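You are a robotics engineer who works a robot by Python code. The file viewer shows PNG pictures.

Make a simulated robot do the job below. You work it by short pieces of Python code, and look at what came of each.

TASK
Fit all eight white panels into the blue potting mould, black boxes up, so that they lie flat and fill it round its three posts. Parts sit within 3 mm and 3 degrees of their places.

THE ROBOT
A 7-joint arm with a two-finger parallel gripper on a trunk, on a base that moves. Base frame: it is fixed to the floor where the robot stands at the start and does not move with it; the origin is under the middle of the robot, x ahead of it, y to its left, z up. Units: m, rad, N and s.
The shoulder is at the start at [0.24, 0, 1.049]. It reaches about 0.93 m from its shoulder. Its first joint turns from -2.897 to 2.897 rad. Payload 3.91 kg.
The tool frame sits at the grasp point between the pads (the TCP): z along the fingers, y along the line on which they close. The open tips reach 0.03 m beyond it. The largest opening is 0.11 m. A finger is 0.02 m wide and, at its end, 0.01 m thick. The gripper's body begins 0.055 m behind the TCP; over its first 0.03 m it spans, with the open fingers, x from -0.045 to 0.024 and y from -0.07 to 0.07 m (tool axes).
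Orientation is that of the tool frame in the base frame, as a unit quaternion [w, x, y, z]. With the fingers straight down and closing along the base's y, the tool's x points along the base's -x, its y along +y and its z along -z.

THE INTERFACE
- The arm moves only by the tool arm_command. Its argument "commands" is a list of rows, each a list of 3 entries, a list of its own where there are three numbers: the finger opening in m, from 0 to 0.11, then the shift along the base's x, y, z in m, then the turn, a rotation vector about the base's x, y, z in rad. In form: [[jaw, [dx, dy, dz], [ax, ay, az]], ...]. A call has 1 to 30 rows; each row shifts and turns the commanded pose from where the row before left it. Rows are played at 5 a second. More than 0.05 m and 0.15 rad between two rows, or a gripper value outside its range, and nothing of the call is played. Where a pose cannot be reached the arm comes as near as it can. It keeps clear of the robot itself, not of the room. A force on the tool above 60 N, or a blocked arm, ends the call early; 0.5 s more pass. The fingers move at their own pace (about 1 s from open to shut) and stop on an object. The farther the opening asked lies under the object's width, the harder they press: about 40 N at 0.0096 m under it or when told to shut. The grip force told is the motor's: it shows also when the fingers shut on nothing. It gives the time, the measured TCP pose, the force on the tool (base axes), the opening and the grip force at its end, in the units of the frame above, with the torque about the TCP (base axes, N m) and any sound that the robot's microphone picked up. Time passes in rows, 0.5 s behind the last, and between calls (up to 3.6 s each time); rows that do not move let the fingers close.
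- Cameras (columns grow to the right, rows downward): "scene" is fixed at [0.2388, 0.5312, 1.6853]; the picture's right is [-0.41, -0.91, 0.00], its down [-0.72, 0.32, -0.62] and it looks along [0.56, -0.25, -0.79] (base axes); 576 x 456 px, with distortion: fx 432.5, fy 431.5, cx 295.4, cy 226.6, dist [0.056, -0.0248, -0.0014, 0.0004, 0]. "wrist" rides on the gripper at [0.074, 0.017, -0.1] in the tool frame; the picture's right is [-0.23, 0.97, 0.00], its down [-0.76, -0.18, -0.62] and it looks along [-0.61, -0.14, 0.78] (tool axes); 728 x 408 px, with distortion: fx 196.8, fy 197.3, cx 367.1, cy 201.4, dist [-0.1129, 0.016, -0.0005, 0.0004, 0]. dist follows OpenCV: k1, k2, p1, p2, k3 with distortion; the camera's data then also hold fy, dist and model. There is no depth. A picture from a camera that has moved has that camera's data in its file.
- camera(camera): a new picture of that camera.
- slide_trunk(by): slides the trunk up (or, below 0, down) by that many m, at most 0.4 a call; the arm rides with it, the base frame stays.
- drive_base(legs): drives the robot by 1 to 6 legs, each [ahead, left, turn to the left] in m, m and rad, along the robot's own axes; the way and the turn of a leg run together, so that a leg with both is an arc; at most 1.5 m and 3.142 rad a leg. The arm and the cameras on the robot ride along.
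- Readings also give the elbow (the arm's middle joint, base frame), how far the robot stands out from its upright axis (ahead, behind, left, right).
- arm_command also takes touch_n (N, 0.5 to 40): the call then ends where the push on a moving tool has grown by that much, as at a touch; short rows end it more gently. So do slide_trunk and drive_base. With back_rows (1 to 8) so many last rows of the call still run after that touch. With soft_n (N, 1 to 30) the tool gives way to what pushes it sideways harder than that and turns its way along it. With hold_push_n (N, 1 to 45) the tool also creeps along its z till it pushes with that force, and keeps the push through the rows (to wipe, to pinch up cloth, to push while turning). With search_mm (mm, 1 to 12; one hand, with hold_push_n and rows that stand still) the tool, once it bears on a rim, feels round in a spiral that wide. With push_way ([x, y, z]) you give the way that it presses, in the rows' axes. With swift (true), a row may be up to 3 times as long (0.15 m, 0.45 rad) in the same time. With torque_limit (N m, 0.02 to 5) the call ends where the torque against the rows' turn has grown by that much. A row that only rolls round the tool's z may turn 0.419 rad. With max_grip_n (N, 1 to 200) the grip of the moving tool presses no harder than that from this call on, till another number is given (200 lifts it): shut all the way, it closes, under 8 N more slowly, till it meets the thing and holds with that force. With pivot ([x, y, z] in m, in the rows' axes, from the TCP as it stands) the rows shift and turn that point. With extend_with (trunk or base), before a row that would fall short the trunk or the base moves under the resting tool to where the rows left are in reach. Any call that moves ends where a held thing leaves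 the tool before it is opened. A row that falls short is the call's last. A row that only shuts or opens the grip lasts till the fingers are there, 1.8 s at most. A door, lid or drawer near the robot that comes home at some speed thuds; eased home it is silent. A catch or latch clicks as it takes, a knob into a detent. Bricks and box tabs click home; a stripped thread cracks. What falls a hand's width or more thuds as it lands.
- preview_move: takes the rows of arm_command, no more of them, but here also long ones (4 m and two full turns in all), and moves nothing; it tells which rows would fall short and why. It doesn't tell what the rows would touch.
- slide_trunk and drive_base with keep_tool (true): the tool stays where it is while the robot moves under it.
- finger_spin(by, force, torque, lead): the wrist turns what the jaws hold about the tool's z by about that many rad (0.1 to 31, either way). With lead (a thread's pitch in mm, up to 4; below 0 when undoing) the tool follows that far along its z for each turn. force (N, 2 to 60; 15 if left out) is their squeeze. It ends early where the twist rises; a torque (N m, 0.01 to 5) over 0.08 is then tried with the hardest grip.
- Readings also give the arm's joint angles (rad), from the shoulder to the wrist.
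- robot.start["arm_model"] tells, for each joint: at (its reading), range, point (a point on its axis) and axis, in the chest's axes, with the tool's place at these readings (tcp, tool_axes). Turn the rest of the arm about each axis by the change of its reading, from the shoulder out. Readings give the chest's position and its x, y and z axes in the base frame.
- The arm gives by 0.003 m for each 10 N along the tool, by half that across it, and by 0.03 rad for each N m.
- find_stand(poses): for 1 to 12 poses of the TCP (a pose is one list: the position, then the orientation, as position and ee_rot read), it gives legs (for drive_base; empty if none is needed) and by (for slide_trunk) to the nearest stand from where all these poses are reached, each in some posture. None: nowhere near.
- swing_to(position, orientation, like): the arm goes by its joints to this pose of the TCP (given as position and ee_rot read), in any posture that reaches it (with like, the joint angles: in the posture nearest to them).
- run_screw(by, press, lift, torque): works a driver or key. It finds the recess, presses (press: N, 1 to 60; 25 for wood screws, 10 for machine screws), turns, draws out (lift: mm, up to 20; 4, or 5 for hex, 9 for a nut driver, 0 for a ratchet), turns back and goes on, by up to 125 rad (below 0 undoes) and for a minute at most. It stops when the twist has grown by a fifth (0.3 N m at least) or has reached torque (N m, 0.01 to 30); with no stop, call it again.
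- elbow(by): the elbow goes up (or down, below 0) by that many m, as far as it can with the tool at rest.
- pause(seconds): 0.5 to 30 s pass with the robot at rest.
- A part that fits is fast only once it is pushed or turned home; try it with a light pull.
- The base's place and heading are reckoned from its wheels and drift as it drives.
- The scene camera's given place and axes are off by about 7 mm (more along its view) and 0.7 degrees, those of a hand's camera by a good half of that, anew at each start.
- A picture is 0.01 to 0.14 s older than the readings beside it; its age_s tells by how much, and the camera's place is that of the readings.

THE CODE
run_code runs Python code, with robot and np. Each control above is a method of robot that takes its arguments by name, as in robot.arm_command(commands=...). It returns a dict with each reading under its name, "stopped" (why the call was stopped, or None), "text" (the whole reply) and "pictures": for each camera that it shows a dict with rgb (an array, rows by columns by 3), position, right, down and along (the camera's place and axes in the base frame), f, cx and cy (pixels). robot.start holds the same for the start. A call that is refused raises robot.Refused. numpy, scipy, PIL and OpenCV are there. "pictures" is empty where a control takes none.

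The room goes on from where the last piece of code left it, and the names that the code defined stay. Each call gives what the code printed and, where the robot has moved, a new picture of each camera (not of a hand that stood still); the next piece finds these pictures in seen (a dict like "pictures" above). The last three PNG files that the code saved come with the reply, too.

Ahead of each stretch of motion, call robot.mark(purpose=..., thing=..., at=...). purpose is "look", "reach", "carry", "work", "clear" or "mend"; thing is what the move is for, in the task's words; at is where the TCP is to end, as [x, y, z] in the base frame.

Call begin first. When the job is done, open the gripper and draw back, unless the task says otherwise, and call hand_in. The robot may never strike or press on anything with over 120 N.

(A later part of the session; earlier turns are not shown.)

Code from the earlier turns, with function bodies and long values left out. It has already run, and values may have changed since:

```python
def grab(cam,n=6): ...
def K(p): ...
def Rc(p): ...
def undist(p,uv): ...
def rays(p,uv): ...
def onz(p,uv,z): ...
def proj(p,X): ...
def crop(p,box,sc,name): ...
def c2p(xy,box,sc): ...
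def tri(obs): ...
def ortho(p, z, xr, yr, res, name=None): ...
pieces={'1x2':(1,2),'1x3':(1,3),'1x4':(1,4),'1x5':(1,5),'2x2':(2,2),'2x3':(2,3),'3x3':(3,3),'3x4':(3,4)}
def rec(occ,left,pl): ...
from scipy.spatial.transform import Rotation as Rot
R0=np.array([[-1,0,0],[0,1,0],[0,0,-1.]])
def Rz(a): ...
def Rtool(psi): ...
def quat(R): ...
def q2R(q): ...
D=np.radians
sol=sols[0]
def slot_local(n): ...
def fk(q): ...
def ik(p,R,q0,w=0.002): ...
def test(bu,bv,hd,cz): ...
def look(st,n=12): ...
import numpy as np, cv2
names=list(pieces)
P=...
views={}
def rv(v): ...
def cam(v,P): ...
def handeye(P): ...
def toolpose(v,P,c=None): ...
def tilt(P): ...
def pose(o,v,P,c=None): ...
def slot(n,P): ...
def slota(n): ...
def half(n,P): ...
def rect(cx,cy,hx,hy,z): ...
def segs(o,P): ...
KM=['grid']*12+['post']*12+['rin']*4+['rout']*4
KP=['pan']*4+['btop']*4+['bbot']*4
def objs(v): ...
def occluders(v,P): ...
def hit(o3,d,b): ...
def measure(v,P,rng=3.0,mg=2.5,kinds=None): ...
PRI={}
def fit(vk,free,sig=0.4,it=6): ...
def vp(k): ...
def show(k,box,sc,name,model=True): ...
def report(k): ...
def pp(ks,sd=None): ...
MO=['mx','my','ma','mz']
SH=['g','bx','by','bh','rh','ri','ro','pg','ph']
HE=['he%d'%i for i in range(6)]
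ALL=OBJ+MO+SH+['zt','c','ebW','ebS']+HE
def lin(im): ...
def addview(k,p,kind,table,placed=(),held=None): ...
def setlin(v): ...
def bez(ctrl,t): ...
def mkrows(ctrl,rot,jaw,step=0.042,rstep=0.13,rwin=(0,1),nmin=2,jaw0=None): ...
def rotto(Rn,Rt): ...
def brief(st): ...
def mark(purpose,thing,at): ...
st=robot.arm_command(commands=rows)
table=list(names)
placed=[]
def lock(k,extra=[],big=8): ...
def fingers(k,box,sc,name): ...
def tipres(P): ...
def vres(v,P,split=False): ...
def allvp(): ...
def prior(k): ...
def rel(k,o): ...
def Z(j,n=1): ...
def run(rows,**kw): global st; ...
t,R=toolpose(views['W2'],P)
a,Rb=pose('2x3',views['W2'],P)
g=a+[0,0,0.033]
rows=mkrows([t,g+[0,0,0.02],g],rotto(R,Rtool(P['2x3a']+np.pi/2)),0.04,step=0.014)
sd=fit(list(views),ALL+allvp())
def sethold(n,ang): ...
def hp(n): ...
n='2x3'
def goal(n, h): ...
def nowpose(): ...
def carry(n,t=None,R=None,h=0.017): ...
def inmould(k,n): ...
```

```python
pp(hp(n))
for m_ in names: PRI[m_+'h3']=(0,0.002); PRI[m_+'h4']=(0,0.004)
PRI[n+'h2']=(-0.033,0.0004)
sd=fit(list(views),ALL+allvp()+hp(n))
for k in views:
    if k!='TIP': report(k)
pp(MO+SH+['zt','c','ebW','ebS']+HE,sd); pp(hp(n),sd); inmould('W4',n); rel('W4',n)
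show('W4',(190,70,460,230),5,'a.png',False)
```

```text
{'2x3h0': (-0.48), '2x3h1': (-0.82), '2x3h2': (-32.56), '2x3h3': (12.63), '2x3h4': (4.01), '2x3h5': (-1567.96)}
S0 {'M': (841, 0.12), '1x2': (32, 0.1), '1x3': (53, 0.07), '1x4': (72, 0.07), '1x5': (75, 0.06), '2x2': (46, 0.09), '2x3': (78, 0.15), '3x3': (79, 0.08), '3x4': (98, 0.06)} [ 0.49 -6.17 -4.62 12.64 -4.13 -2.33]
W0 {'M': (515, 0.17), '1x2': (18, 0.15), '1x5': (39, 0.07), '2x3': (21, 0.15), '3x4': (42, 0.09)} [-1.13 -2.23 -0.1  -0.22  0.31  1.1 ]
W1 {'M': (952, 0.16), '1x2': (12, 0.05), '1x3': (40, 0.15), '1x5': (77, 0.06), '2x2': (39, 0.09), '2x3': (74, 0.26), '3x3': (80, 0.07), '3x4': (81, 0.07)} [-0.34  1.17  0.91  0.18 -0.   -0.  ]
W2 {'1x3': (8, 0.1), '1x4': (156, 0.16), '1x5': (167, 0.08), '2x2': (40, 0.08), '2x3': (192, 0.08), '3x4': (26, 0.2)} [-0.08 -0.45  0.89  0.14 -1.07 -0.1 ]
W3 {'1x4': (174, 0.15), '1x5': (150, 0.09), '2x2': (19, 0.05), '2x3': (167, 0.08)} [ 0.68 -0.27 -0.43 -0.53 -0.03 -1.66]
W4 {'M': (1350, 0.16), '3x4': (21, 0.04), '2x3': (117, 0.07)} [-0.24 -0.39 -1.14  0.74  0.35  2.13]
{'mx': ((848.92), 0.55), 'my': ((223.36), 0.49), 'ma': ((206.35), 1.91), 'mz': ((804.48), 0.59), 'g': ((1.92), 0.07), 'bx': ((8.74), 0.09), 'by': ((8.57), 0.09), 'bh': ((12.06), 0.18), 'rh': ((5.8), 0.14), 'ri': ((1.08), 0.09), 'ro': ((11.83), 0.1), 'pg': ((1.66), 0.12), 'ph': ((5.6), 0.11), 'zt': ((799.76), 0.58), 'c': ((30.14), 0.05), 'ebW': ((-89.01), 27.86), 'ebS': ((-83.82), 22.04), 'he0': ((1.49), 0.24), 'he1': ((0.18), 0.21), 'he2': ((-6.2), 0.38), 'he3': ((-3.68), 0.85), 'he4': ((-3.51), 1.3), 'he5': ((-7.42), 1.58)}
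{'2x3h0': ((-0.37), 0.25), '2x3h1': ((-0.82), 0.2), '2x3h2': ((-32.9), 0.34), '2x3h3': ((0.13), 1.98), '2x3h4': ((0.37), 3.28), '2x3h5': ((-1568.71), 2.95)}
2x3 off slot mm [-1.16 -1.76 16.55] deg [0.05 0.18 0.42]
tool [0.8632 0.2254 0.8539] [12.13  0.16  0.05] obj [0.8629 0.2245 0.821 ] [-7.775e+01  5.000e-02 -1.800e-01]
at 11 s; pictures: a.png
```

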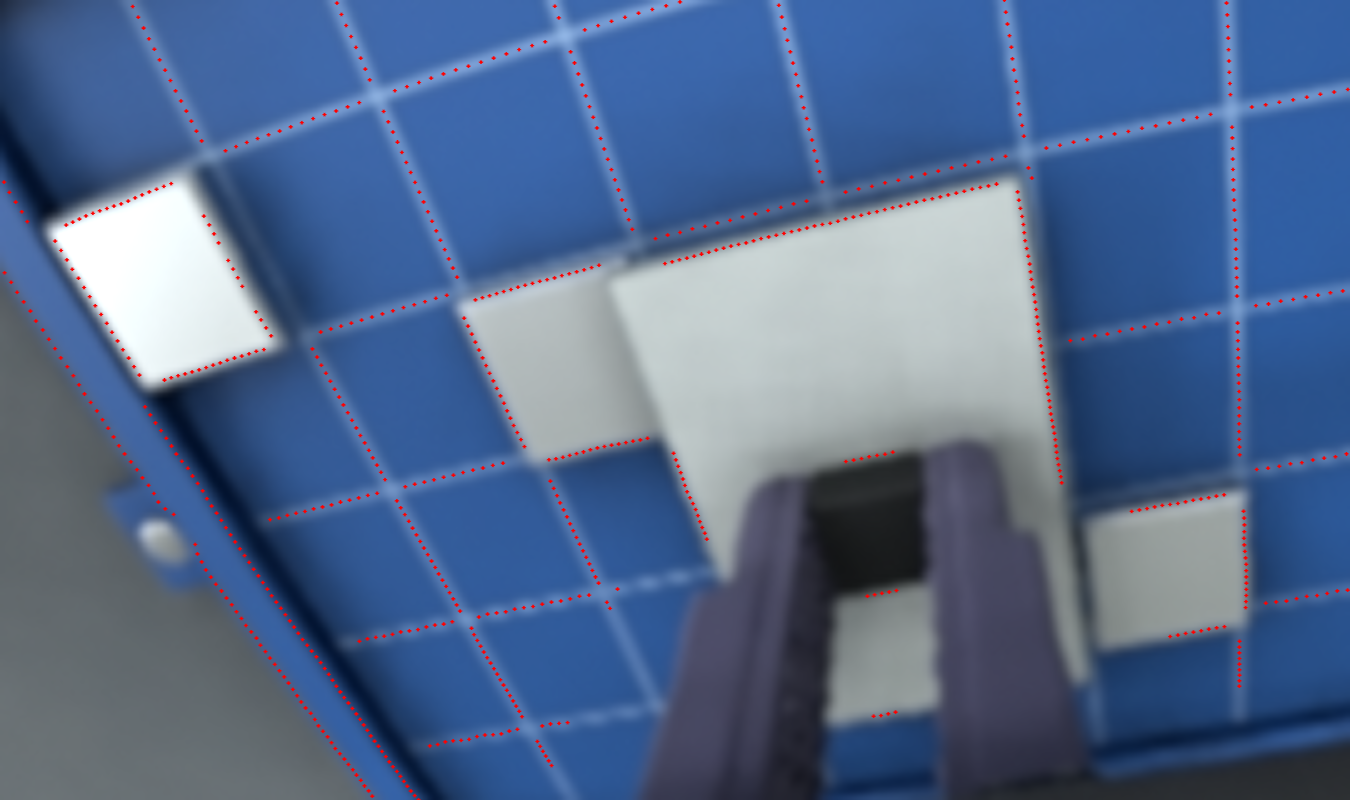

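```python
def lower(n,d,r,h,touch=4):
    Rm=Rz(P['ma']); dl=Rm@np.array([-d[0],-d[1],0]); dz=h-d[2]; rot=np.array([0,0,-r[2]])
    N=max(2,int(np.ceil(abs(dz)/0.003))); rows=[]
    for i in range(N):
        f=[.65,.35][i] if i<2 else 0
        rows.append([0.0,[float(x) for x in dl*f+[0,0,dz/N]],[float(x) for x in rot*f]])
    run(rows,touch_n=touch)
cnt=[4]
def see(held=None,big=5,extra=[]):
    cnt[0]+=1;k='W%d'%cnt[0]; addview(k,look(st),'wrist',table,placed,held); lock(k,(hp(held) if held else [])+extra,big=big); return k
d,r=inmould('W4',n); lower(n,d,r,0.007)
k=see(n); d,r=inmould(k,n); pp(hp(n))
```

```text
2x3 off slot mm [-1.16 -1.76 16.55] deg [0.05 0.18 0.42]
{'clock': 12.1, 'stopped': None, 'position': [0.8632, 0.2276, 0.8458], 'force': [-0.6, -0.7, 0.2], 'finger_gap': 0.017, 'grasp_force': 23.4, 'joint angles': [1.501, 1.602, -1.581, 2.211, 1.592, -1.543, 0.735], 'elbow': [0.6223, -0.0428, 1.0608], 'chest position': [0.3868, 0.2699, 1.0491]} rot [ 1.182e+01 -1.000e-02  1.100e-01] []
W5 {'M': (1316, 0.15), '3x4': (14, 0.07), '2x3': (122, 0.06)} [-0.51 -0.49 -1.1   0.99  1.79  0.74]
2x3 off slot mm [0.41 0.35 7.58] deg [ 0.04  0.21 -0.1 ]
{'2x3h0': (-0.38), '2x3h1': (-0.78), '2x3h2': (-32.82), '2x3h3': (0.03), '2x3h4': (0.9), '2x3h5': (-1569.64)}
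at 12 s; pictures: scene, wrist
```

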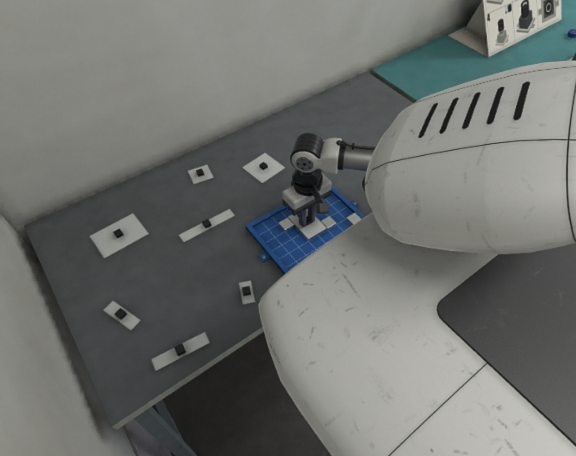

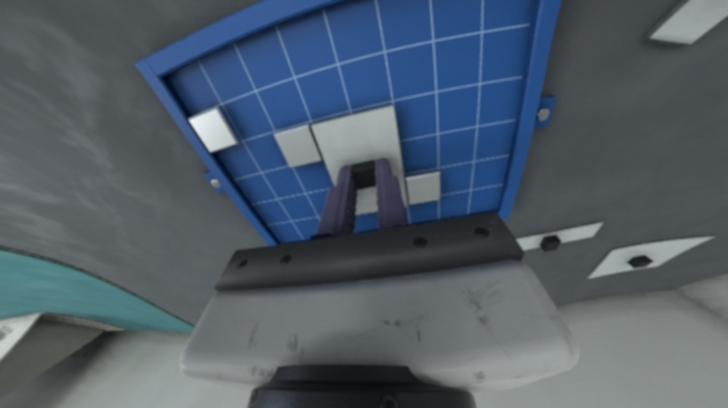

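```python
lower(n,d*[.7,.7,1],r*0,0.0015,touch=4)
k=see(n); d,r=inmould(k,n); pp(hp(n)); show(k,(190,70,460,230),5,'a.png',False)
```

```text
{'clock': 13.6, 'stopped': "stopped in row 3: the force on the tool changed by as much as was asked; the commanded pose now lies on the row's line, as far along as the tool got", 'position': [0.8639, 0.2278, 0.8419], 'force': [-0.4, 0.7, 0.6], 'finger_gap': 0.017, 'grasp_force': 23.7, 'joint angles': [1.503, 1.595, -1.59, 2.213, 1.58, -1.539, 0.733], 'elbow': [0.621, -0.0401, 1.0561], 'chest position': [0.3867, 0.2699, 1.0491]} rot [11.82 -0.13  0.1 ] []
W6 {'M': (1284, 0.15), '3x4': (11, 0.1), '2x3': (120, 0.06)} [-0.89  0.07 -0.96  0.94  0.34  0.97]
2x3 off slot mm [ 0.37 -0.07  2.74] deg [ 0.    0.17 -0.03]
{'2x3h0': (-0.2), '2x3h1': (-0.79), '2x3h2': (-32.94), '2x3h3': (-0.13), '2x3h4': (1.91), '2x3h5': (-1568.42)}
at 14 s; pictures: scene, wrist, a.png
```

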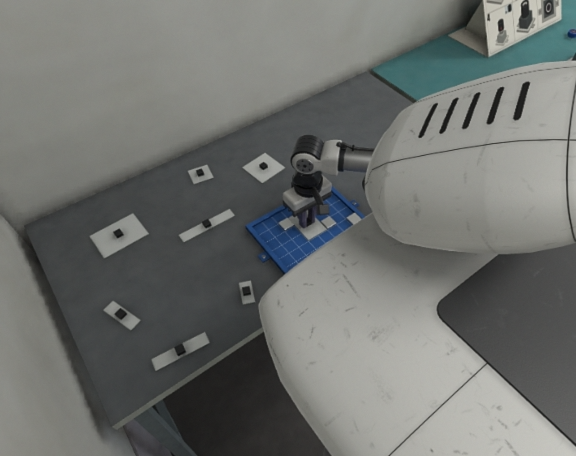

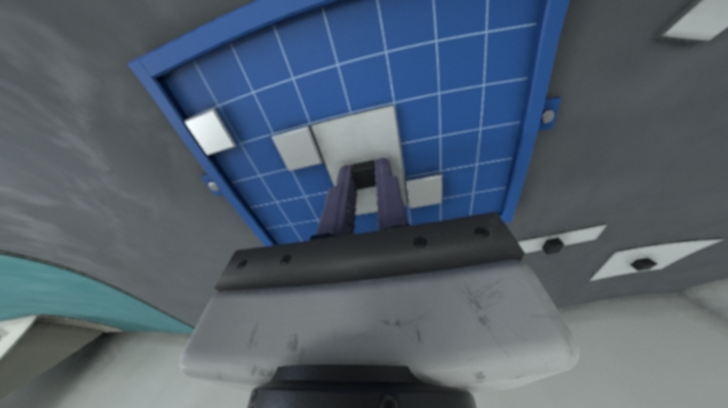

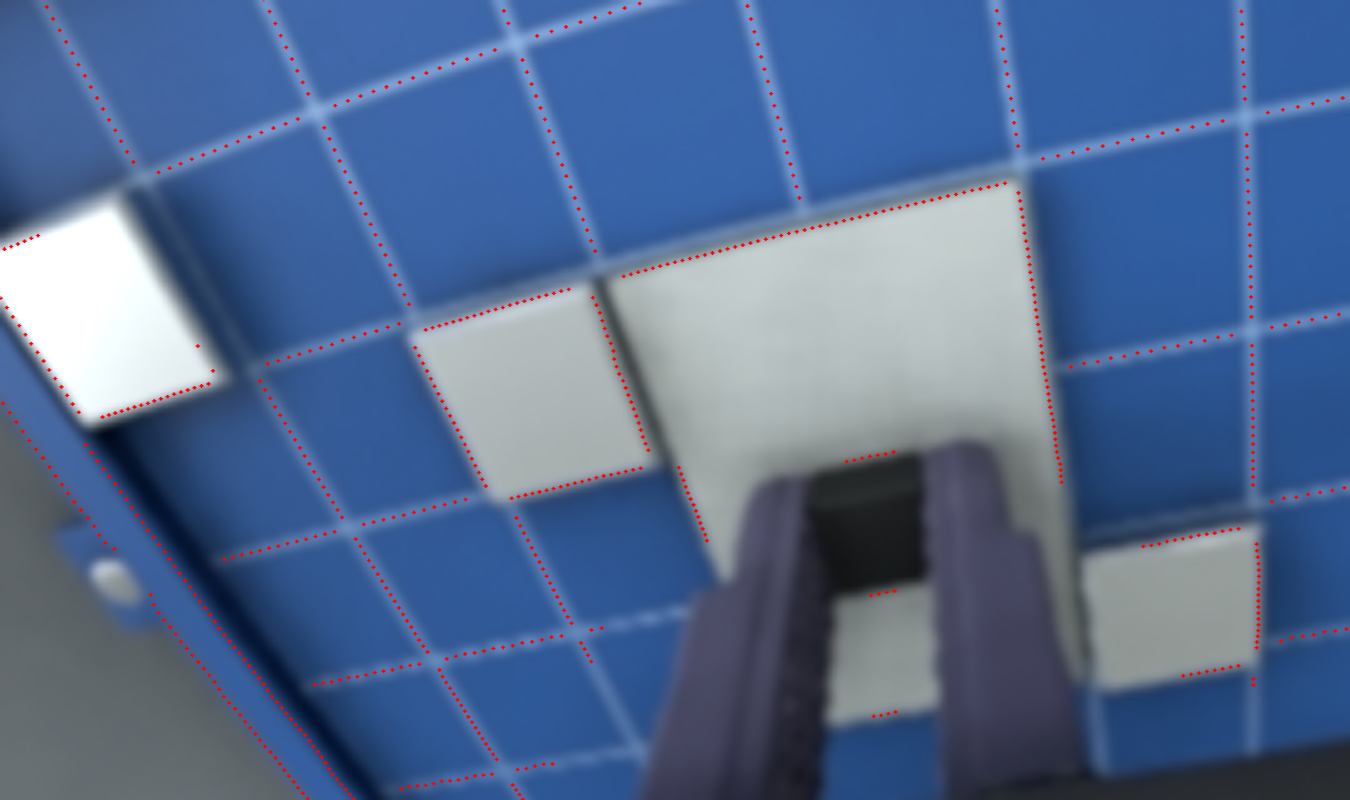

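```python
P['pt']=0.0028; OPEN=0.034
def plp(n): return [n+'px',n+'py',n+'pa']
def release(n,d,r):
    t,R=toolpose(views['W%d'%cnt[0]],P)
    mark('clear','white panel (%s cells)'%n,t); run(Z(OPEN,1))
    placed.append(n); P[n+'px'],P[n+'py'],P[n+'pa']=d[0],d[1],r[2]
    for x,s_ in zip(plp(n),(.0005,.0005,.005)): PRI[x]=(P[x],s_)
    k=see(None,4,plp(n)); inmould(k,n); return k
def reach(n,dpsi,k):
    t,R=toolpose(views[k],P); g=np.array([P[n+'x'],P[n+'y'],P['zt']+0.0332]); Rg=Rtool(P[n+'a']+dpsi)
    rot=rotto(R,Rg)*[.5,.5,1]
    rows=mkrows([t,t+[0,0,0.065],t+[0,0,0.07],g+[0,0,0.08],g+[0,0,0.075],g],rot*[0,0,1],OPEN,rwin=(0.08,0.86))
    pv=robot.preview_move(commands=rows)['text']; print(len(rows),pv); assert 'every row is in reach' in pv
    mark('reach','white panel (%s cells), by its black box'%n,g); run(rows); print('aim',np.round(g,4))
    k=see(None,6); rel(k,n); return k
k=release(n,d,r)
assert st['finger_gap']>0.03
n='3x3'; k=reach(n,0,k); show(k,(230,60,510,250),4,'a.png')
```

```text
{'clock': 14.3, 'stopped': None, 'position': [0.8639, 0.2277, 0.8419], 'force': [0.0, 0.2, 0.1], 'finger_gap': 0.0339, 'grasp_force': 0.1, 'joint angles': [1.504, 1.595, -1.59, 2.213, 1.58, -1.539, 0.733], 'elbow': [0.621, -0.0401, 1.0561], 'chest position': [0.3868, 0.2699, 1.0491]} rot [11.82 -0.13  0.1 ] []
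W7 {'M': (1239, 0.15), '3x4': (11, 0.13), '2x3': (128, 0.1)} [-0.98  0.04 -0.99  0.93 -0.09  0.92]
2x3 off slot mm [ 0.35 -0.12  2.8 ] deg [ 0.    0.   -0.08]
10 every row is in reach
{'clock': 16.8, 'stopped': None, 'position': [1.11, 0.2494, 0.8343], 'force': [0.2, 0.9, 0.2], 'finger_gap': 0.0339, 'grasp_force': 0.0, 'joint angles': [0.916, 1.562, -1.587, 1.239, 1.567, -1.552, 0.206], 'elbow': [0.7855, 0.0894, 1.0453], 'chest position': [0.3867, 0.2698, 1.0487]} rot [19.92 -0.13  0.09] []
aim [1.1098 0.2508 0.833 ]
W8 {'1x5': (7, 0.23), '3x3': (207, 0.09)} [ 2.12 -1.82 -0.11  5.42  0.78  0.41]
tool [1.111  0.2489 0.8328] [19.72 -0.08  0.16] obj [1.1098 0.2508 0.7998] [19.85  0.    0.  ]
at 17 s; pictures: scene, wrist, a.png
```

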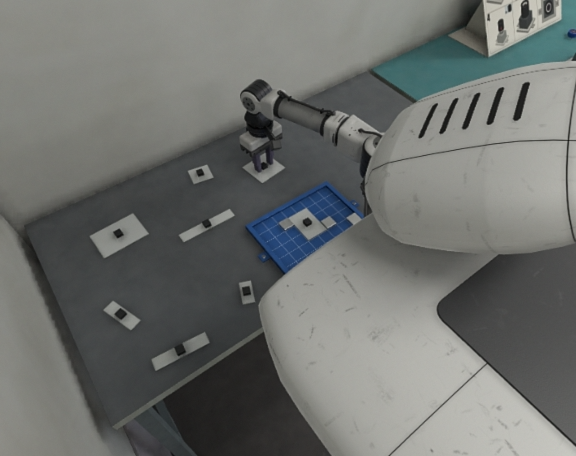

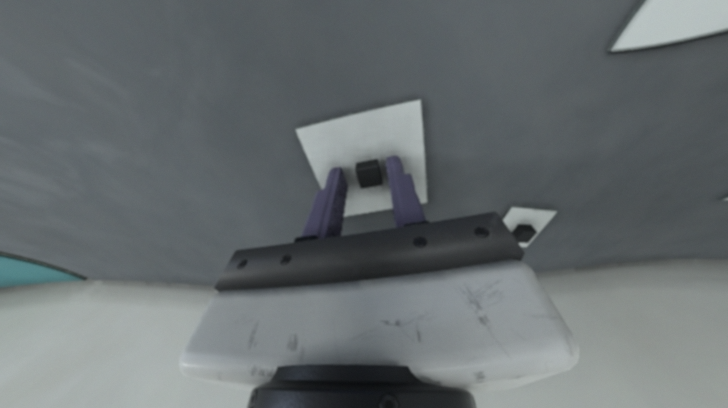

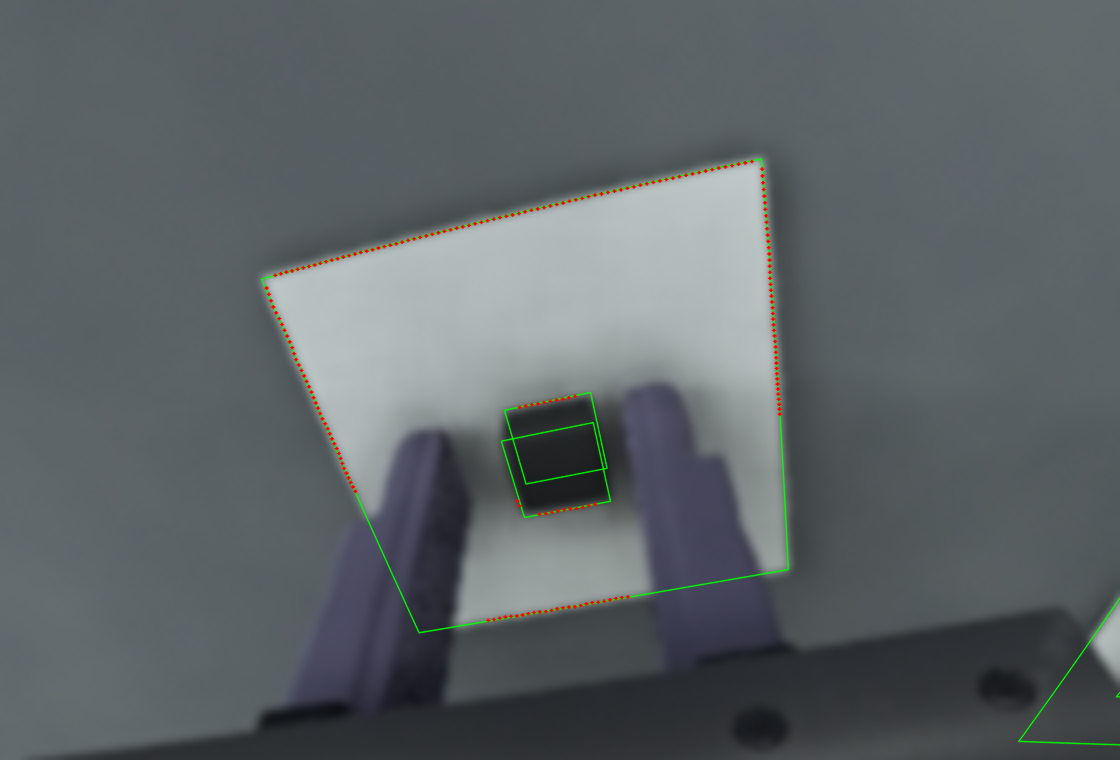

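```python
def grasp(n,dpsi,k):
    fit([k],vp(k)) if False else None
    v=views[k];t,R=toolpose(v,P);a,Rb=pose(n,v,P);Ru=R@R0
    e=Ru.T@(a-t); print('in tool',np.round(e*1000,2)); assert abs(e[0])<.005 and abs(e[1])<.006 and -0.036<e[2]<-0.0305
    dl=Ru@np.array([e[0]+0.0002,e[1]+0.0008,0]); dl[2]=min(0,e[2]+0.0335)
    run([[0.0,[float(x) for x in dl],[0,0,0]]]+Z(0.0,1),max_grip_n=25)
    assert 0.015<st['finger_gap']<0.019
    table.remove(n); sethold(n,-dpsi); P[n+'h2']=e[2]-dl[2]; PRI[n+'h2']=(P[n+'h2'],0.0006); PRI[n+'h1']=(-0.0008,0.0003); PRI[n+'h5']=(-dpsi+0.001,0.004)
    k=see(n,4); pp(hp(n)); PRI[n+'h2']=(P[n+'h2'],0.0003); return k
def hover(n,k):
    t,R=toolpose(views[k],P); yaw=Rot.from_matrix(R@R0).as_euler('ZYX')[0]
    carry(n,t,Rtool(yaw),h=0.016)
    k=see(n,5); d,r=inmould(k,n); pp(hp(n)); show(k,(160,30,580,250),3,'a.png',False); return k,d,r
k=grasp(n,0,k)
k,d,r=hover(n,k)
```

```text
in tool [ -0.54   2.15 -33.08]
{'clock': 17.7, 'stopped': None, 'position': [1.1084, 0.2519, 0.8347], 'force': [0.1, 0.5, 0.9], 'finger_gap': 0.0174, 'grasp_force': 5.8, 'joint angles': [0.918, 1.562, -1.585, 1.251, 1.566, -1.553, 0.216], 'elbow': [0.7832, 0.0904, 1.0449], 'chest position': [0.3866, 0.2698, 1.0488]} rot [19.81 -0.13  0.09] []
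W9 {'1x5': (13, 0.11), '3x3': (202, 0.07)} [ 1.19  0.49  0.28  0.21 -0.58 -1.17]
{'3x3h0': (0.57), '3x3h1': (-0.73), '3x3h2': (-33.91), '3x3h3': (0.1), '3x3h4': (1.46), '3x3h5': (1.89)}
9 every row is in reach
{'clock': 20.0, 'stopped': None, 'position': [0.9099, 0.1611, 0.8537], 'force': [0.3, -0.9, -0.5], 'finger_gap': 0.0168, 'grasp_force': 21.9, 'joint angles': [1.532, 1.59, -1.559, 2.011, 1.599, -1.573, 0.494], 'elbow': [0.6142, -0.0486, 1.057], 'chest position': [0.3868, 0.2699, 1.049]} rot [12.17  0.09  0.24] []
aim [0.9079 0.1595 0.8544]
W10 {'M': (968, 0.31), '1x5': (73, 0.17), '3x4': (20, 0.17), '2x3': (176, 0.25), '3x3': (156, 0.07)} [ 0.37 -1.24 -0.13  1.53 -0.95  0.2 ]
3x3 off slot mm [ 1.63  1.65 13.72] deg [0.18 0.1  0.41]
{'3x3h0': (0.48), '3x3h1': (-0.71), '3x3h2': (-33.88), '3x3h3': (0.04), '3x3h4': (1.2), '3x3h5': (2.47)}
at 20 s; pictures: scene, wrist, a.png
```

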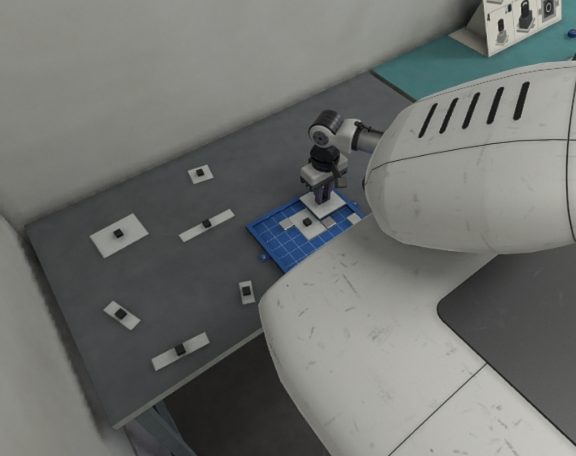

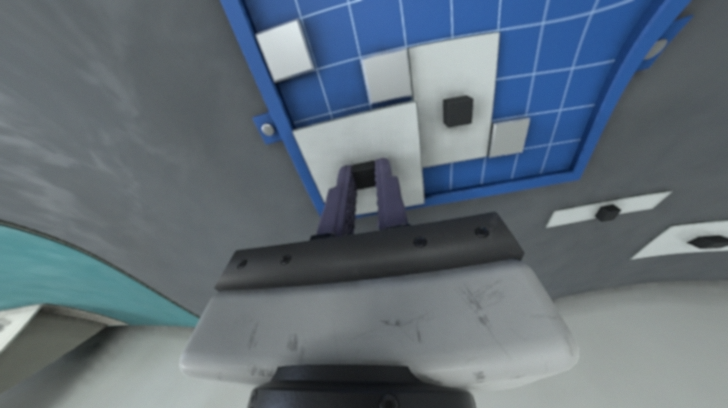

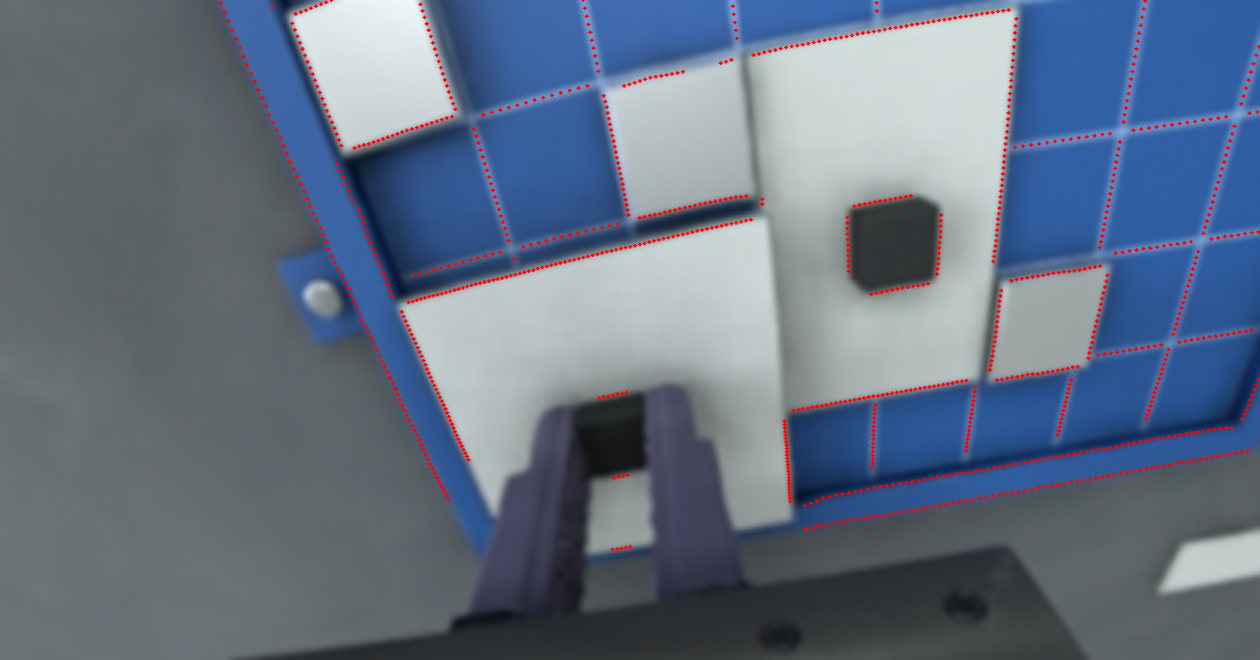

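```python
def bykind(k):
    v=views[k]
    for o,r_ in vres(v,P,True).items():
        m=v['m'][o];Ks=KM if o=='M' else KP
        print(o,[(Ks[i]+str(i),int((m[:,0]==i).sum()),round(float(np.median(r_[m[:,0]==i])),2)) for i in np.unique(m[:,0]).astype(int)])
bykind(k)
lock(k,hp(n),big=3); inmould(k,n)
bykind('W6')
k2=see(n,4); inmould(k2,n)
print(np.abs(views[k]['img']/views[k]['img'].mean()-views[k2]['img']/views[k2]['img'].mean()).max())
```

```text
M [('grid0', 12, 0.13), ('grid1', 40, 0.04), ('grid2', 65, -0.06), ('grid3', 25, -0.05), ('grid4', 24, -0.03), ('grid5', 22, 0.08), ('grid6', 18, 0.03), ('grid7', 14, -0.02), ('grid8', 26, 0.04), ('grid9', 24, 0.02), ('grid10', 55, 0.02), ('grid11', 67, -0.06), ('post12', 17, 0.11), ('post13', 16, 0.61), ('post14', 18, 0.4), ('post15', 17, 0.46), ('post16', 22, -0.64), ('post18', 15, -1.2), ('post19', 23, 1.02), ('post20', 21, -0.83), ('post21', 22, -1.22), ('post22', 22, -1.17), ('post23', 21, -0.23), ('rin24', 71, -0.75), ('rin25', 53, -0.82), ('rin27', 32, 0.63), ('rout28', 70, 0.08), ('rout29', 51, 0.65), ('rout31', 85, 0.45)]
1x5 [('pan0', 15, 0.02), ('pan1', 5, -0.24), ('pan2', 45, -0.12), ('bbot10', 4, -0.39), ('bbot11', 4, 0.14)]
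3x4 [('pan0', 6, 0.11), ('pan3', 14, 0.12)]
2x3 [('pan0', 41, 0.2), ('pan1', 48, -0.15), ('pan2', 2, -0.57), ('pan3', 38, -0.13), ('btop4', 12, 0.16), ('btop7', 12, 0.16), ('bbot9', 12, 0.41), ('bbot10', 11, -0.27)]
3x3 [('pan0', 5, -0.12), ('pan1', 26, 0.02), ('pan2', 76, 0.01), ('pan3', 38, -0.01), ('btop4', 4, -0.06), ('bbot10', 7, -0.26)]
W10 {'M': (964, 0.31), '1x5': (73, 0.16), '3x4': (20, 0.17), '2x3': (176, 0.25), '3x3': (156, 0.07)} [ 0.38 -1.24 -0.13  1.55 -0.92  0.22]
3x3 off slot mm [ 1.64  1.65 13.71] deg [0.18 0.1  0.41]
M [('grid0', 91, 0.12), ('grid1', 52, -0.0), ('grid2', 63, -0.03), ('grid3', 54, -0.06), ('grid4', 42, -0.08), ('grid5', 75, 0.01), ('grid6', 56, -0.03), ('grid7', 36, -0.03), ('grid8', 36, 0.04), ('grid9', 33, 0.01), ('grid10', 66, -0.02), ('grid11', 84, -0.03), ('post12', 8, 0.32), ('post13', 18, 0.05), ('post14', 13, 0.63), ('post16', 19, -0.06), ('post17', 22, -0.43), ('post18', 21, 0.47), ('post19', 20, 0.07), ('post20', 17, -0.23), ('post21', 2, -1.31), ('post22', 8, -1.28), ('post23', 17, 0.22), ('rin25', 82, -1.05), ('rin26', 57, 0.16), ('rin27', 81, 0.54), ('rout29', 78, 0.44), ('rout30', 41, -0.45), ('rout31', 92, -0.14)]
3x4 [('pan2', 11, -0.06)]
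2x3 [('pan0', 13, 0.07), ('pan1', 4, -0.11), ('pan2', 42, 0.01), ('pan3', 50, -0.02), ('btop5', 4, -0.08), ('bbot11', 7, 0.17)]
W11 {'M': (966, 0.29), '1x5': (73, 0.16), '3x4': (20, 0.19), '2x3': (176, 0.24), '3x3': (155, 0.08)} [ 0.37 -1.23 -0.13  1.51 -0.99  0.19]
3x3 off slot mm [ 1.64  1.66 13.72] deg [0.17 0.1  0.41]
0.017632663
at 20 s; pictures: none, as the robot has not moved
```

```python
del views[k2]
_measure=measure
def measure(v,P,rng=3.0,mg=2.5,kinds=None):
    out=_measure(v,P,rng,mg,kinds)
    if 'M' in out and not kinds:
        m=out['M']; m[(m[:,0]>=12)&(m[:,0]<24),6]=0.3; m[m[:,0]>=24,6]=0.15
    return out
def worst(n,d,r):
    h,w=sol[n][2]*.015,sol[n][3]*.015
    return max(abs(d[0])+abs(r[2])*w,abs(d[1])+abs(r[2])*h)
def setdown(n,d,r):
    lower(n,d,r,0.0095); k=see(n); d,r=inmould(k,n); print('worst',worst(n,d,r))
    assert st['stopped'] is None and worst(n,d,r)<0.0011
    lower(n,d*[.7,.7,1],r*.7,0.0015); k=see(n); d,r=inmould(k,n); pp(hp(n)); show(k,(160,30,580,250),3,'a.png',False)
    return k,d,r
lock(k,hp(n),big=3); d,r=inmould(k,n)
k,d,r=setdown(n,d,r)
```

```text
W10 {'M': (967, 0.31), '1x5': (73, 0.16), '3x4': (20, 0.16), '2x3': (176, 0.23), '3x3': (156, 0.07)} [ 0.35 -1.25 -0.13  1.55 -1.    0.14]
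3x3 off slot mm [ 1.62  1.65 13.72] deg [0.18 0.09 0.41]
{'clock': 20.7, 'stopped': None, 'position': [0.9073, 0.1586, 0.8486], 'force': [-0.1, -0.1, -0.9], 'finger_gap': 0.0168, 'grasp_force': 22.2, 'joint angles': [1.543, 1.583, -1.566, 2.014, 1.59, -1.569, 0.497], 'elbow': [0.611, -0.0476, 1.0516], 'chest position': [0.3868, 0.2698, 1.049]} rot [11.82 -0.05  0.46] []
W12 {'M': (870, 0.37), '1x5': (67, 0.18), '3x4': (18, 0.23), '2x3': (178, 0.24), '3x3': (131, 0.08)} [-0.78 -0.28 -0.69  3.06 -1.63 -2.19]
3x3 off slot mm [-0.8  -0.61  9.46] deg [ 0.22  0.12 -0.15]
worst 0.0009231911367273457
{'clock': 21.6, 'stopped': None, 'position': [0.908, 0.1599, 0.8418], 'force': [-0.4, 1.1, 1.4], 'finger_gap': 0.0168, 'grasp_force': 22.1, 'joint angles': [1.541, 1.574, -1.576, 2.016, 1.574, -1.56, 0.499], 'elbow': [0.6118, -0.0469, 1.0497], 'chest position': [0.3866, 0.2699, 1.049]} rot [11.71 -0.04  0.34] []
W13 {'M': (876, 0.46), '1x5': (63, 0.16), '3x4': (13, 0.22), '2x3': (236, 0.2), '3x3': (93, 0.07)} [ 0.37 -1.28  0.02  1.29  1.17 -0.25]
3x3 off slot mm [-0.05 -0.58  2.88] deg [ 0.2   0.09 -0.12]
{'3x3h0': (0.76), '3x3h1': (-0.72), '3x3h2': (-34.1), '3x3h3': (0.18), '3x3h4': (1.55), '3x3h5': (2.34)}
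at 22 s; pictures: scene, wrist, a.png
```

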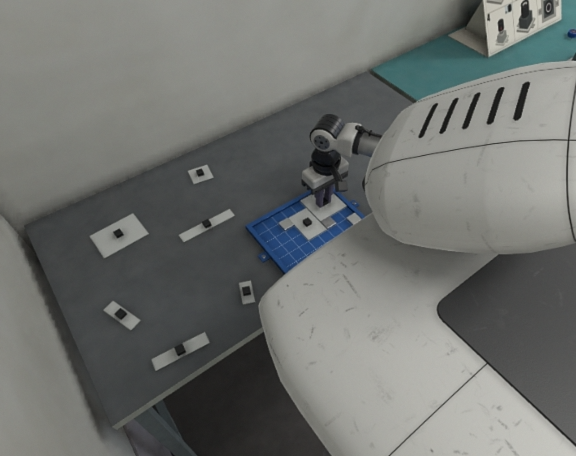

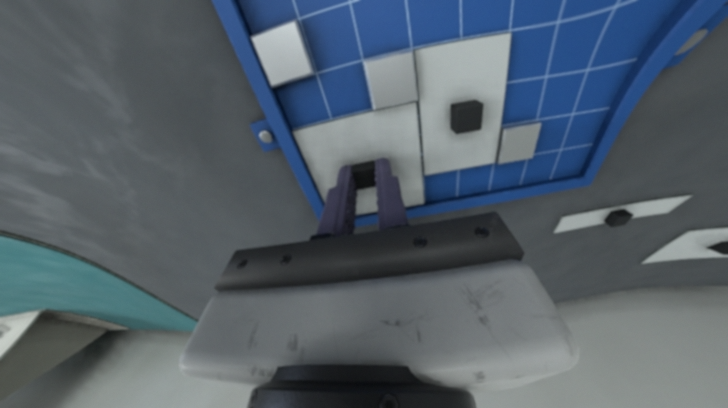

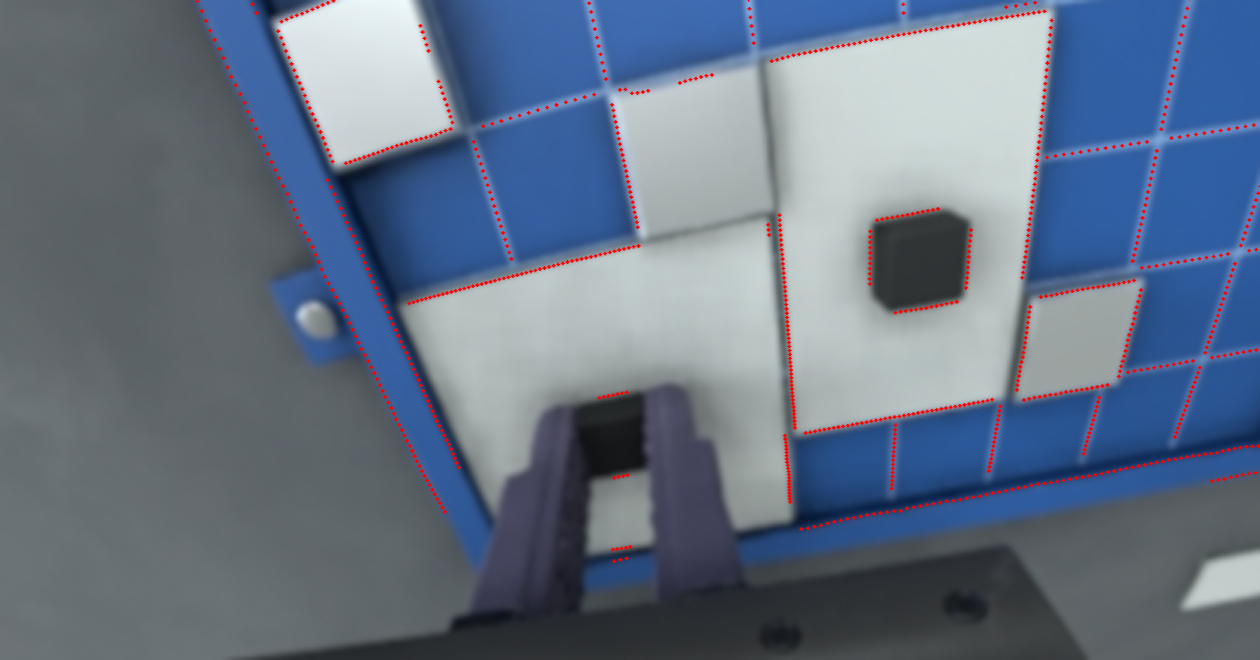

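```python
k=release(n,d,r)
assert st['finger_gap']>0.03
n='1x3'; k=reach(n,np.pi,k); show(k,(230,60,510,250),4,'a.png')
```

```text
{'clock': 22.4, 'stopped': None, 'position': [0.9056, 0.1601, 0.8401], 'force': [-0.3, -0.8, 0.8], 'finger_gap': 0.0342, 'grasp_force': 0.0, 'joint angles': [1.541, 1.576, -1.59, 2.018, 1.569, -1.55, 0.499], 'elbow': [0.6119, -0.0494, 1.0556], 'chest position': [0.3869, 0.2685, 1.0523]} rot [11.82 -0.02  0.23] []
W14 {'M': (881, 0.45), '1x5': (60, 0.14), '3x4': (10, 0.21), '2x3': (224, 0.2), '3x3': (130, 0.06)} [-0.03 -0.25 -0.64 -0.19  0.41 -0.5 ]
3x3 off slot mm [-0.79 -0.64  2.8 ] deg [ 0.    0.   -0.09]
21 every row is in reach
{'clock': 27.0, 'stopped': None, 'position': [0.8034, 0.7101, 0.8351], 'force': [-0.6, 0.3, 0.1], 'finger_gap': 0.0342, 'grasp_force': 0.3, 'joint angles': [0.162, 1.574, -1.602, 1.702, 1.571, -1.539, -0.363], 'elbow': [0.8437, 0.3528, 1.0523], 'chest position': [0.3859, 0.2691, 1.0517]} rot [122.2   0.    0. ] []
aim [0.805  0.7093 0.833 ]
W15 {'1x3': (102, 0.1), '1x4': (129, 0.17), '3x4': (65, 0.09)} [ 0.75  0.41  0.15  0.36 -1.41  0.19]
tool [0.8047 0.7115 0.8349] [ 1.2202e+02  8.0000e-02 -2.6000e-01] obj [0.805  0.7093 0.7998] [-57.92   0.     0.  ]
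at 27 s; pictures: scene, wrist, a.png
```

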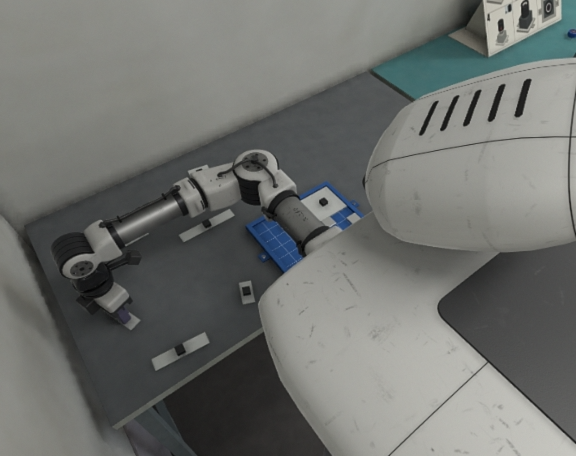

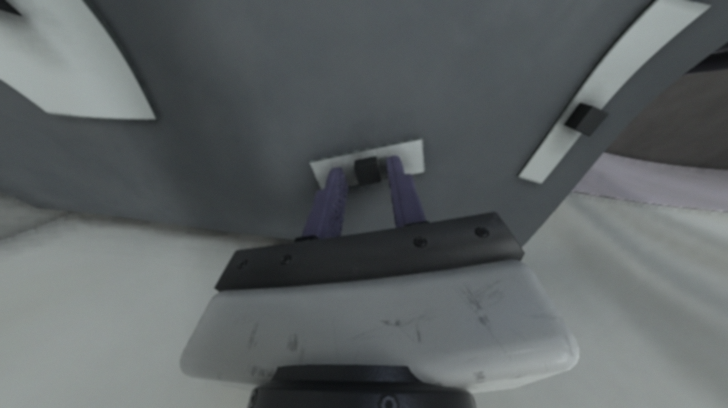

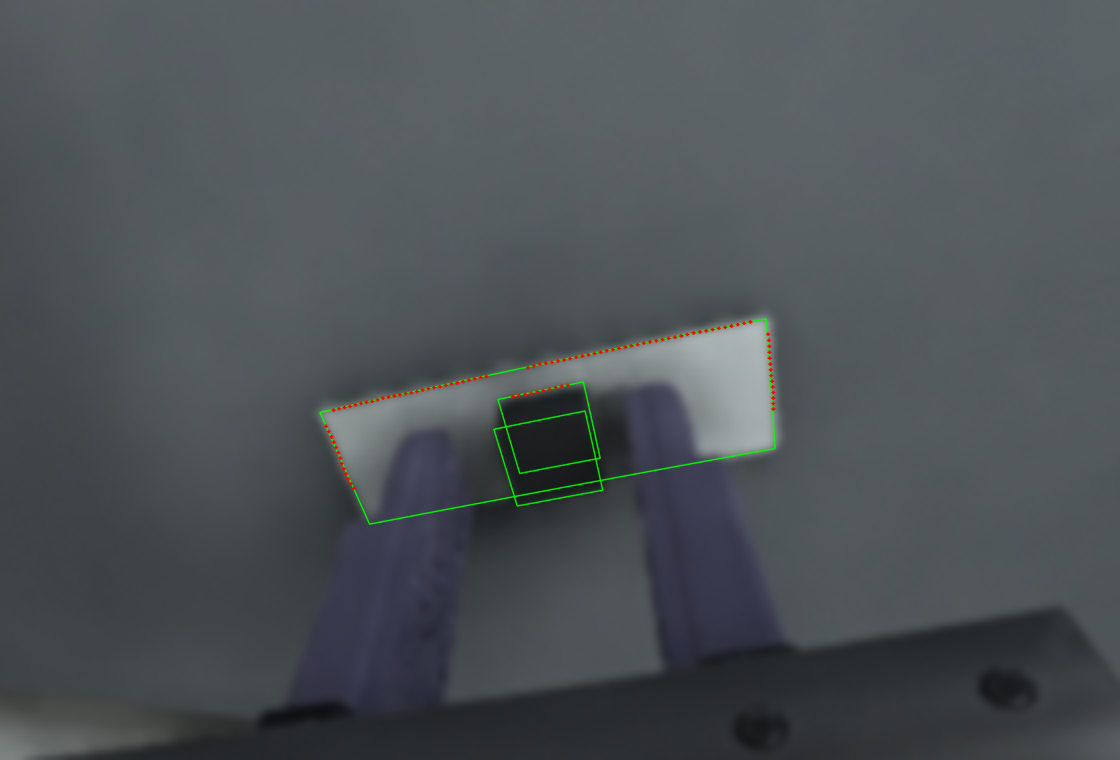

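```python
def grasp(n,dpsi,k):
    v=views[k];t,R=toolpose(v,P);a,Rb=pose(n,v,P);Ru=R@R0
    e=Ru.T@(a-t); print('in tool',np.round(e*1000,2)); assert abs(e[0])<.005 and abs(e[1])<.006 and -0.037<e[2]<-0.0305
    dl=Ru@np.array([e[0]+0.0002,e[1]+0.0008,0])*.85; dl[2]=min(0,e[2]+0.0335)
    run([[0.0,[float(x) for x in dl],[0,0,0]]]+Z(0.0,3),max_grip_n=25)
    assert 0.015<st['finger_gap']<0.019
    table.remove(n); sethold(n,-dpsi); P[n+'h2']=e[2]-dl[2]; PRI[n+'h2']=(P[n+'h2'],0.001); PRI[n+'h1']=(-0.00078,0.0002); PRI[n+'h5']=(-dpsi+0.002,0.003); PRI[n+'h4']=(0.001,0.003)
    k=see(n,4); pp(hp(n)); rel(k,n); PRI[n+'h2']=(P[n+'h2'],0.0002); return k
k=grasp(n,np.pi,k)
k,d,r=hover(n,k)
```

```text
in tool [ -2.05   1.1  -35.17]
{'clock': 28.3, 'stopped': None, 'position': [0.8041, 0.7094, 0.8337], 'force': [-0.5, 0.6, 1.2], 'finger_gap': 0.0172, 'grasp_force': 22.7, 'joint angles': [0.169, 1.571, -1.604, 1.71, 1.567, -1.538, -0.363], 'elbow': [0.8401, 0.3491, 1.0519], 'chest position': [0.3859, 0.2691, 1.0516]} rot [122.2   0.    0. ] []
W16 {'1x4': (129, 0.1), '3x4': (67, 0.1), '1x3': (105, 0.08)} [-0.6   0.02  0.28  1.86 -4.47 -1.43]
{'1x3h0': (0.2), '1x3h1': (-0.73), '1x3h2': (-32.66), '1x3h3': (0.34), '1x3h4': (1.09), '1x3h5': (-3140.9)}
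tool [0.8042 0.7085 0.833 ] [ 1.2202e+02  2.0000e-02 -4.3000e-01] obj [0.805  0.7092 0.8003] [-57.94  -0.08   0.41]
20 every row is in reach
{'clock': 32.7, 'stopped': None, 'position': [0.9183, 0.2551, 0.8538], 'force': [-0.1, 0.3, -0.4], 'finger_gap': 0.0172, 'grasp_force': 22.2, 'joint angles': [1.335, 1.62, -1.576, 2.04, 1.613, -1.543, 0.721], 'elbow': [0.6771, -0.0124, 1.0677], 'chest position': [0.3864, 0.2681, 1.0493]} rot [12.17  0.1   0.13] []
aim [0.9192 0.2542 0.8531]
W17 {'M': (822, 0.31), '1x5': (46, 0.16), '3x4': (41, 0.14), '2x3': (189, 0.3), '3x3': (203, 0.12), '1x3': (92, 0.17)} [ 0.25  0.02  0.39  0.6  -0.14 -1.91]
1x3 off slot mm [ 0.02  0.38 14.79] deg [0.01 0.03 0.21]
{'1x3h0': (-0.05), '1x3h1': (-0.79), '1x3h2': (-32.65), '1x3h3': (0.48), '1x3h4': (0.8), '1x3h5': (-3141.76)}
at 33 s; pictures: scene, wrist, a.png
```

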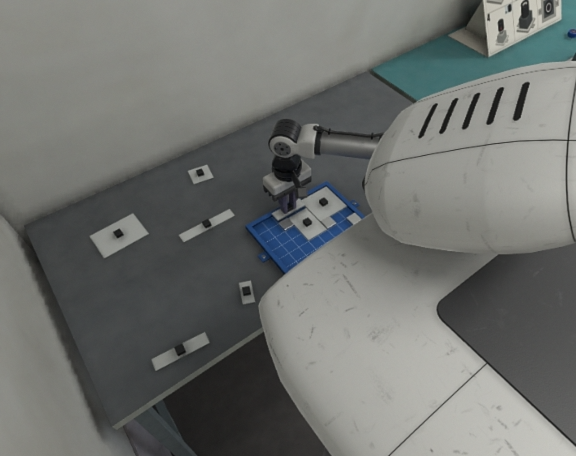

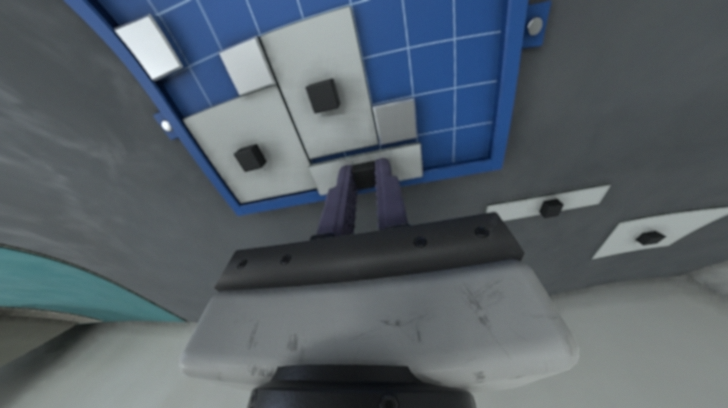

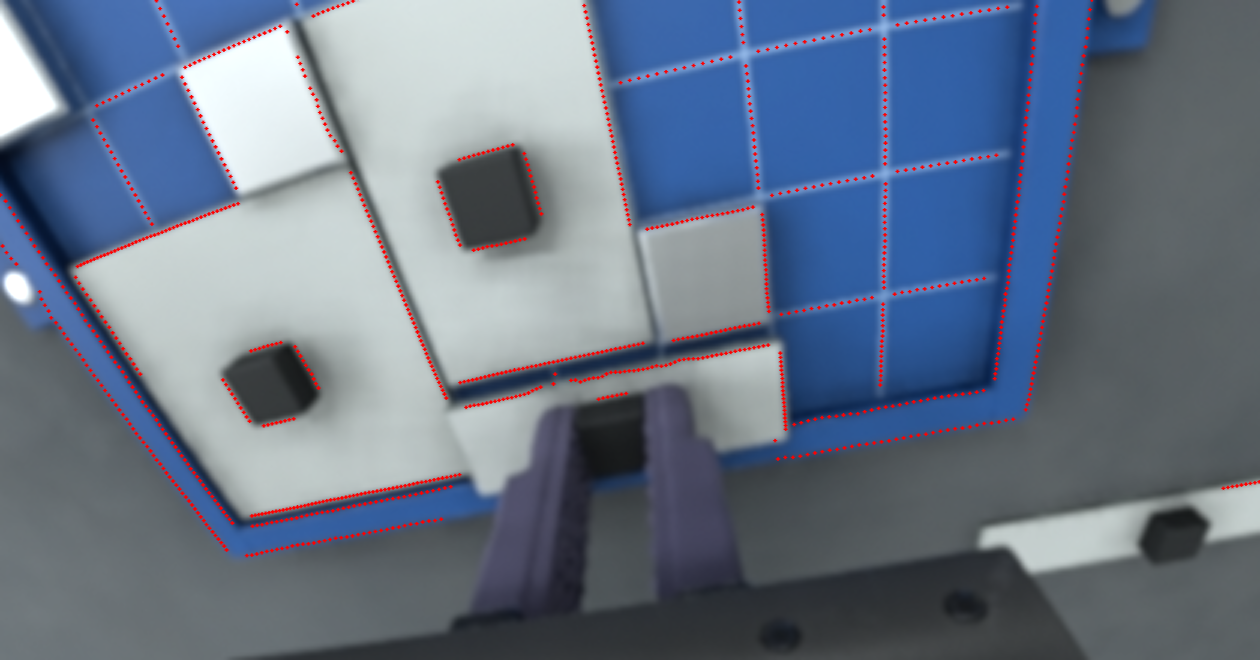

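```python
PRI[n+'h0']=(0.00015,0.00005)
def setdown(n,d,r,bias=(0,0)):
    b=np.array([bias[0],bias[1],0])
    lower(n,(d-b)*[.75,.75,1],r*.8,0.0098); k=see(n,3); d,r=inmould(k,n); print('worst',worst(n,d-b,r))
    assert st['stopped'] is None and worst(n,d-b,r)<0.0011
    lower(n,(d-b)*[.7,.7,1],r*.7,0.0015); k=see(n,3); d,r=inmould(k,n); pp(hp(n)); show(k,(160,30,580,250),3,'a.png',False)
    return k,d,r
lock(k,hp(n),big=3); d,r=inmould(k,n)
k,d,r=setdown(n,d,r)
```

```text
W17 {'M': (822, 0.31), '1x5': (46, 0.16), '3x4': (41, 0.14), '2x3': (189, 0.3), '3x3': (203, 0.12), '1x3': (91, 0.12)} [ 0.25  0.02  0.39  0.6  -0.14 -1.91]
1x3 off slot mm [ 0.18  0.41 14.56] deg [ 0.01 -0.01  0.22]
{'clock': 33.6, 'stopped': None, 'position': [0.9195, 0.2533, 0.8477], 'force': [-0.1, 0.1, -0.4], 'finger_gap': 0.0172, 'grasp_force': 22.5, 'joint angles': [1.339, 1.613, -1.585, 2.042, 1.602, -1.538, 0.728], 'elbow': [0.6764, -0.0152, 1.0624], 'chest position': [0.3864, 0.2681, 1.0493]} rot [11.71  0.1   0.13] []
W18 {'M': (811, 0.32), '1x5': (52, 0.19), '3x4': (36, 0.13), '2x3': (195, 0.29), '3x3': (210, 0.11), '1x3': (98, 0.1)} [ 0.3   0.26 -1.01  0.82 -0.48 -0.11]
1x3 off slot mm [-0.4  -0.95  9.6 ] deg [-0.01 -0.04 -0.29]
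worst 0.0010232048404770243
{'clock': 35.0, 'stopped': "stopped in row 3: the force on the tool changed by as much as was asked; the commanded pose now lies on the row's line, as far along as the tool got", 'position': [0.9187, 0.2523, 0.8419], 'force': [0.2, 0.4, 0.8], 'finger_gap': 0.0172, 'grasp_force': 22.4, 'joint angles': [1.337, 1.602, -1.597, 2.042, 1.588, -1.532, 0.728], 'elbow': [0.6774, -0.0154, 1.0593], 'chest position': [0.3863, 0.2681, 1.0493]} rot [11.71  0.1   0.13] []
W19 {'M': (776, 0.33), '1x5': (53, 0.15), '3x4': (26, 0.15), '2x3': (155, 0.22), '3x3': (227, 0.11), '1x3': (28, 0.1)} [-0.55 -0.58 -0.69  0.23  0.58 -1.76]
1x3 off slot mm [-0.31 -1.15  3.26] deg [-0.06  0.03 -0.17]
{'1x3h0': (0.16), '1x3h1': (-0.96), '1x3h2': (-32.63), '1x3h3': (-0.2), '1x3h4': (1.23), '1x3h5': (-3139.62)}
at 35 s; pictures: scene, wrist, a.png
```

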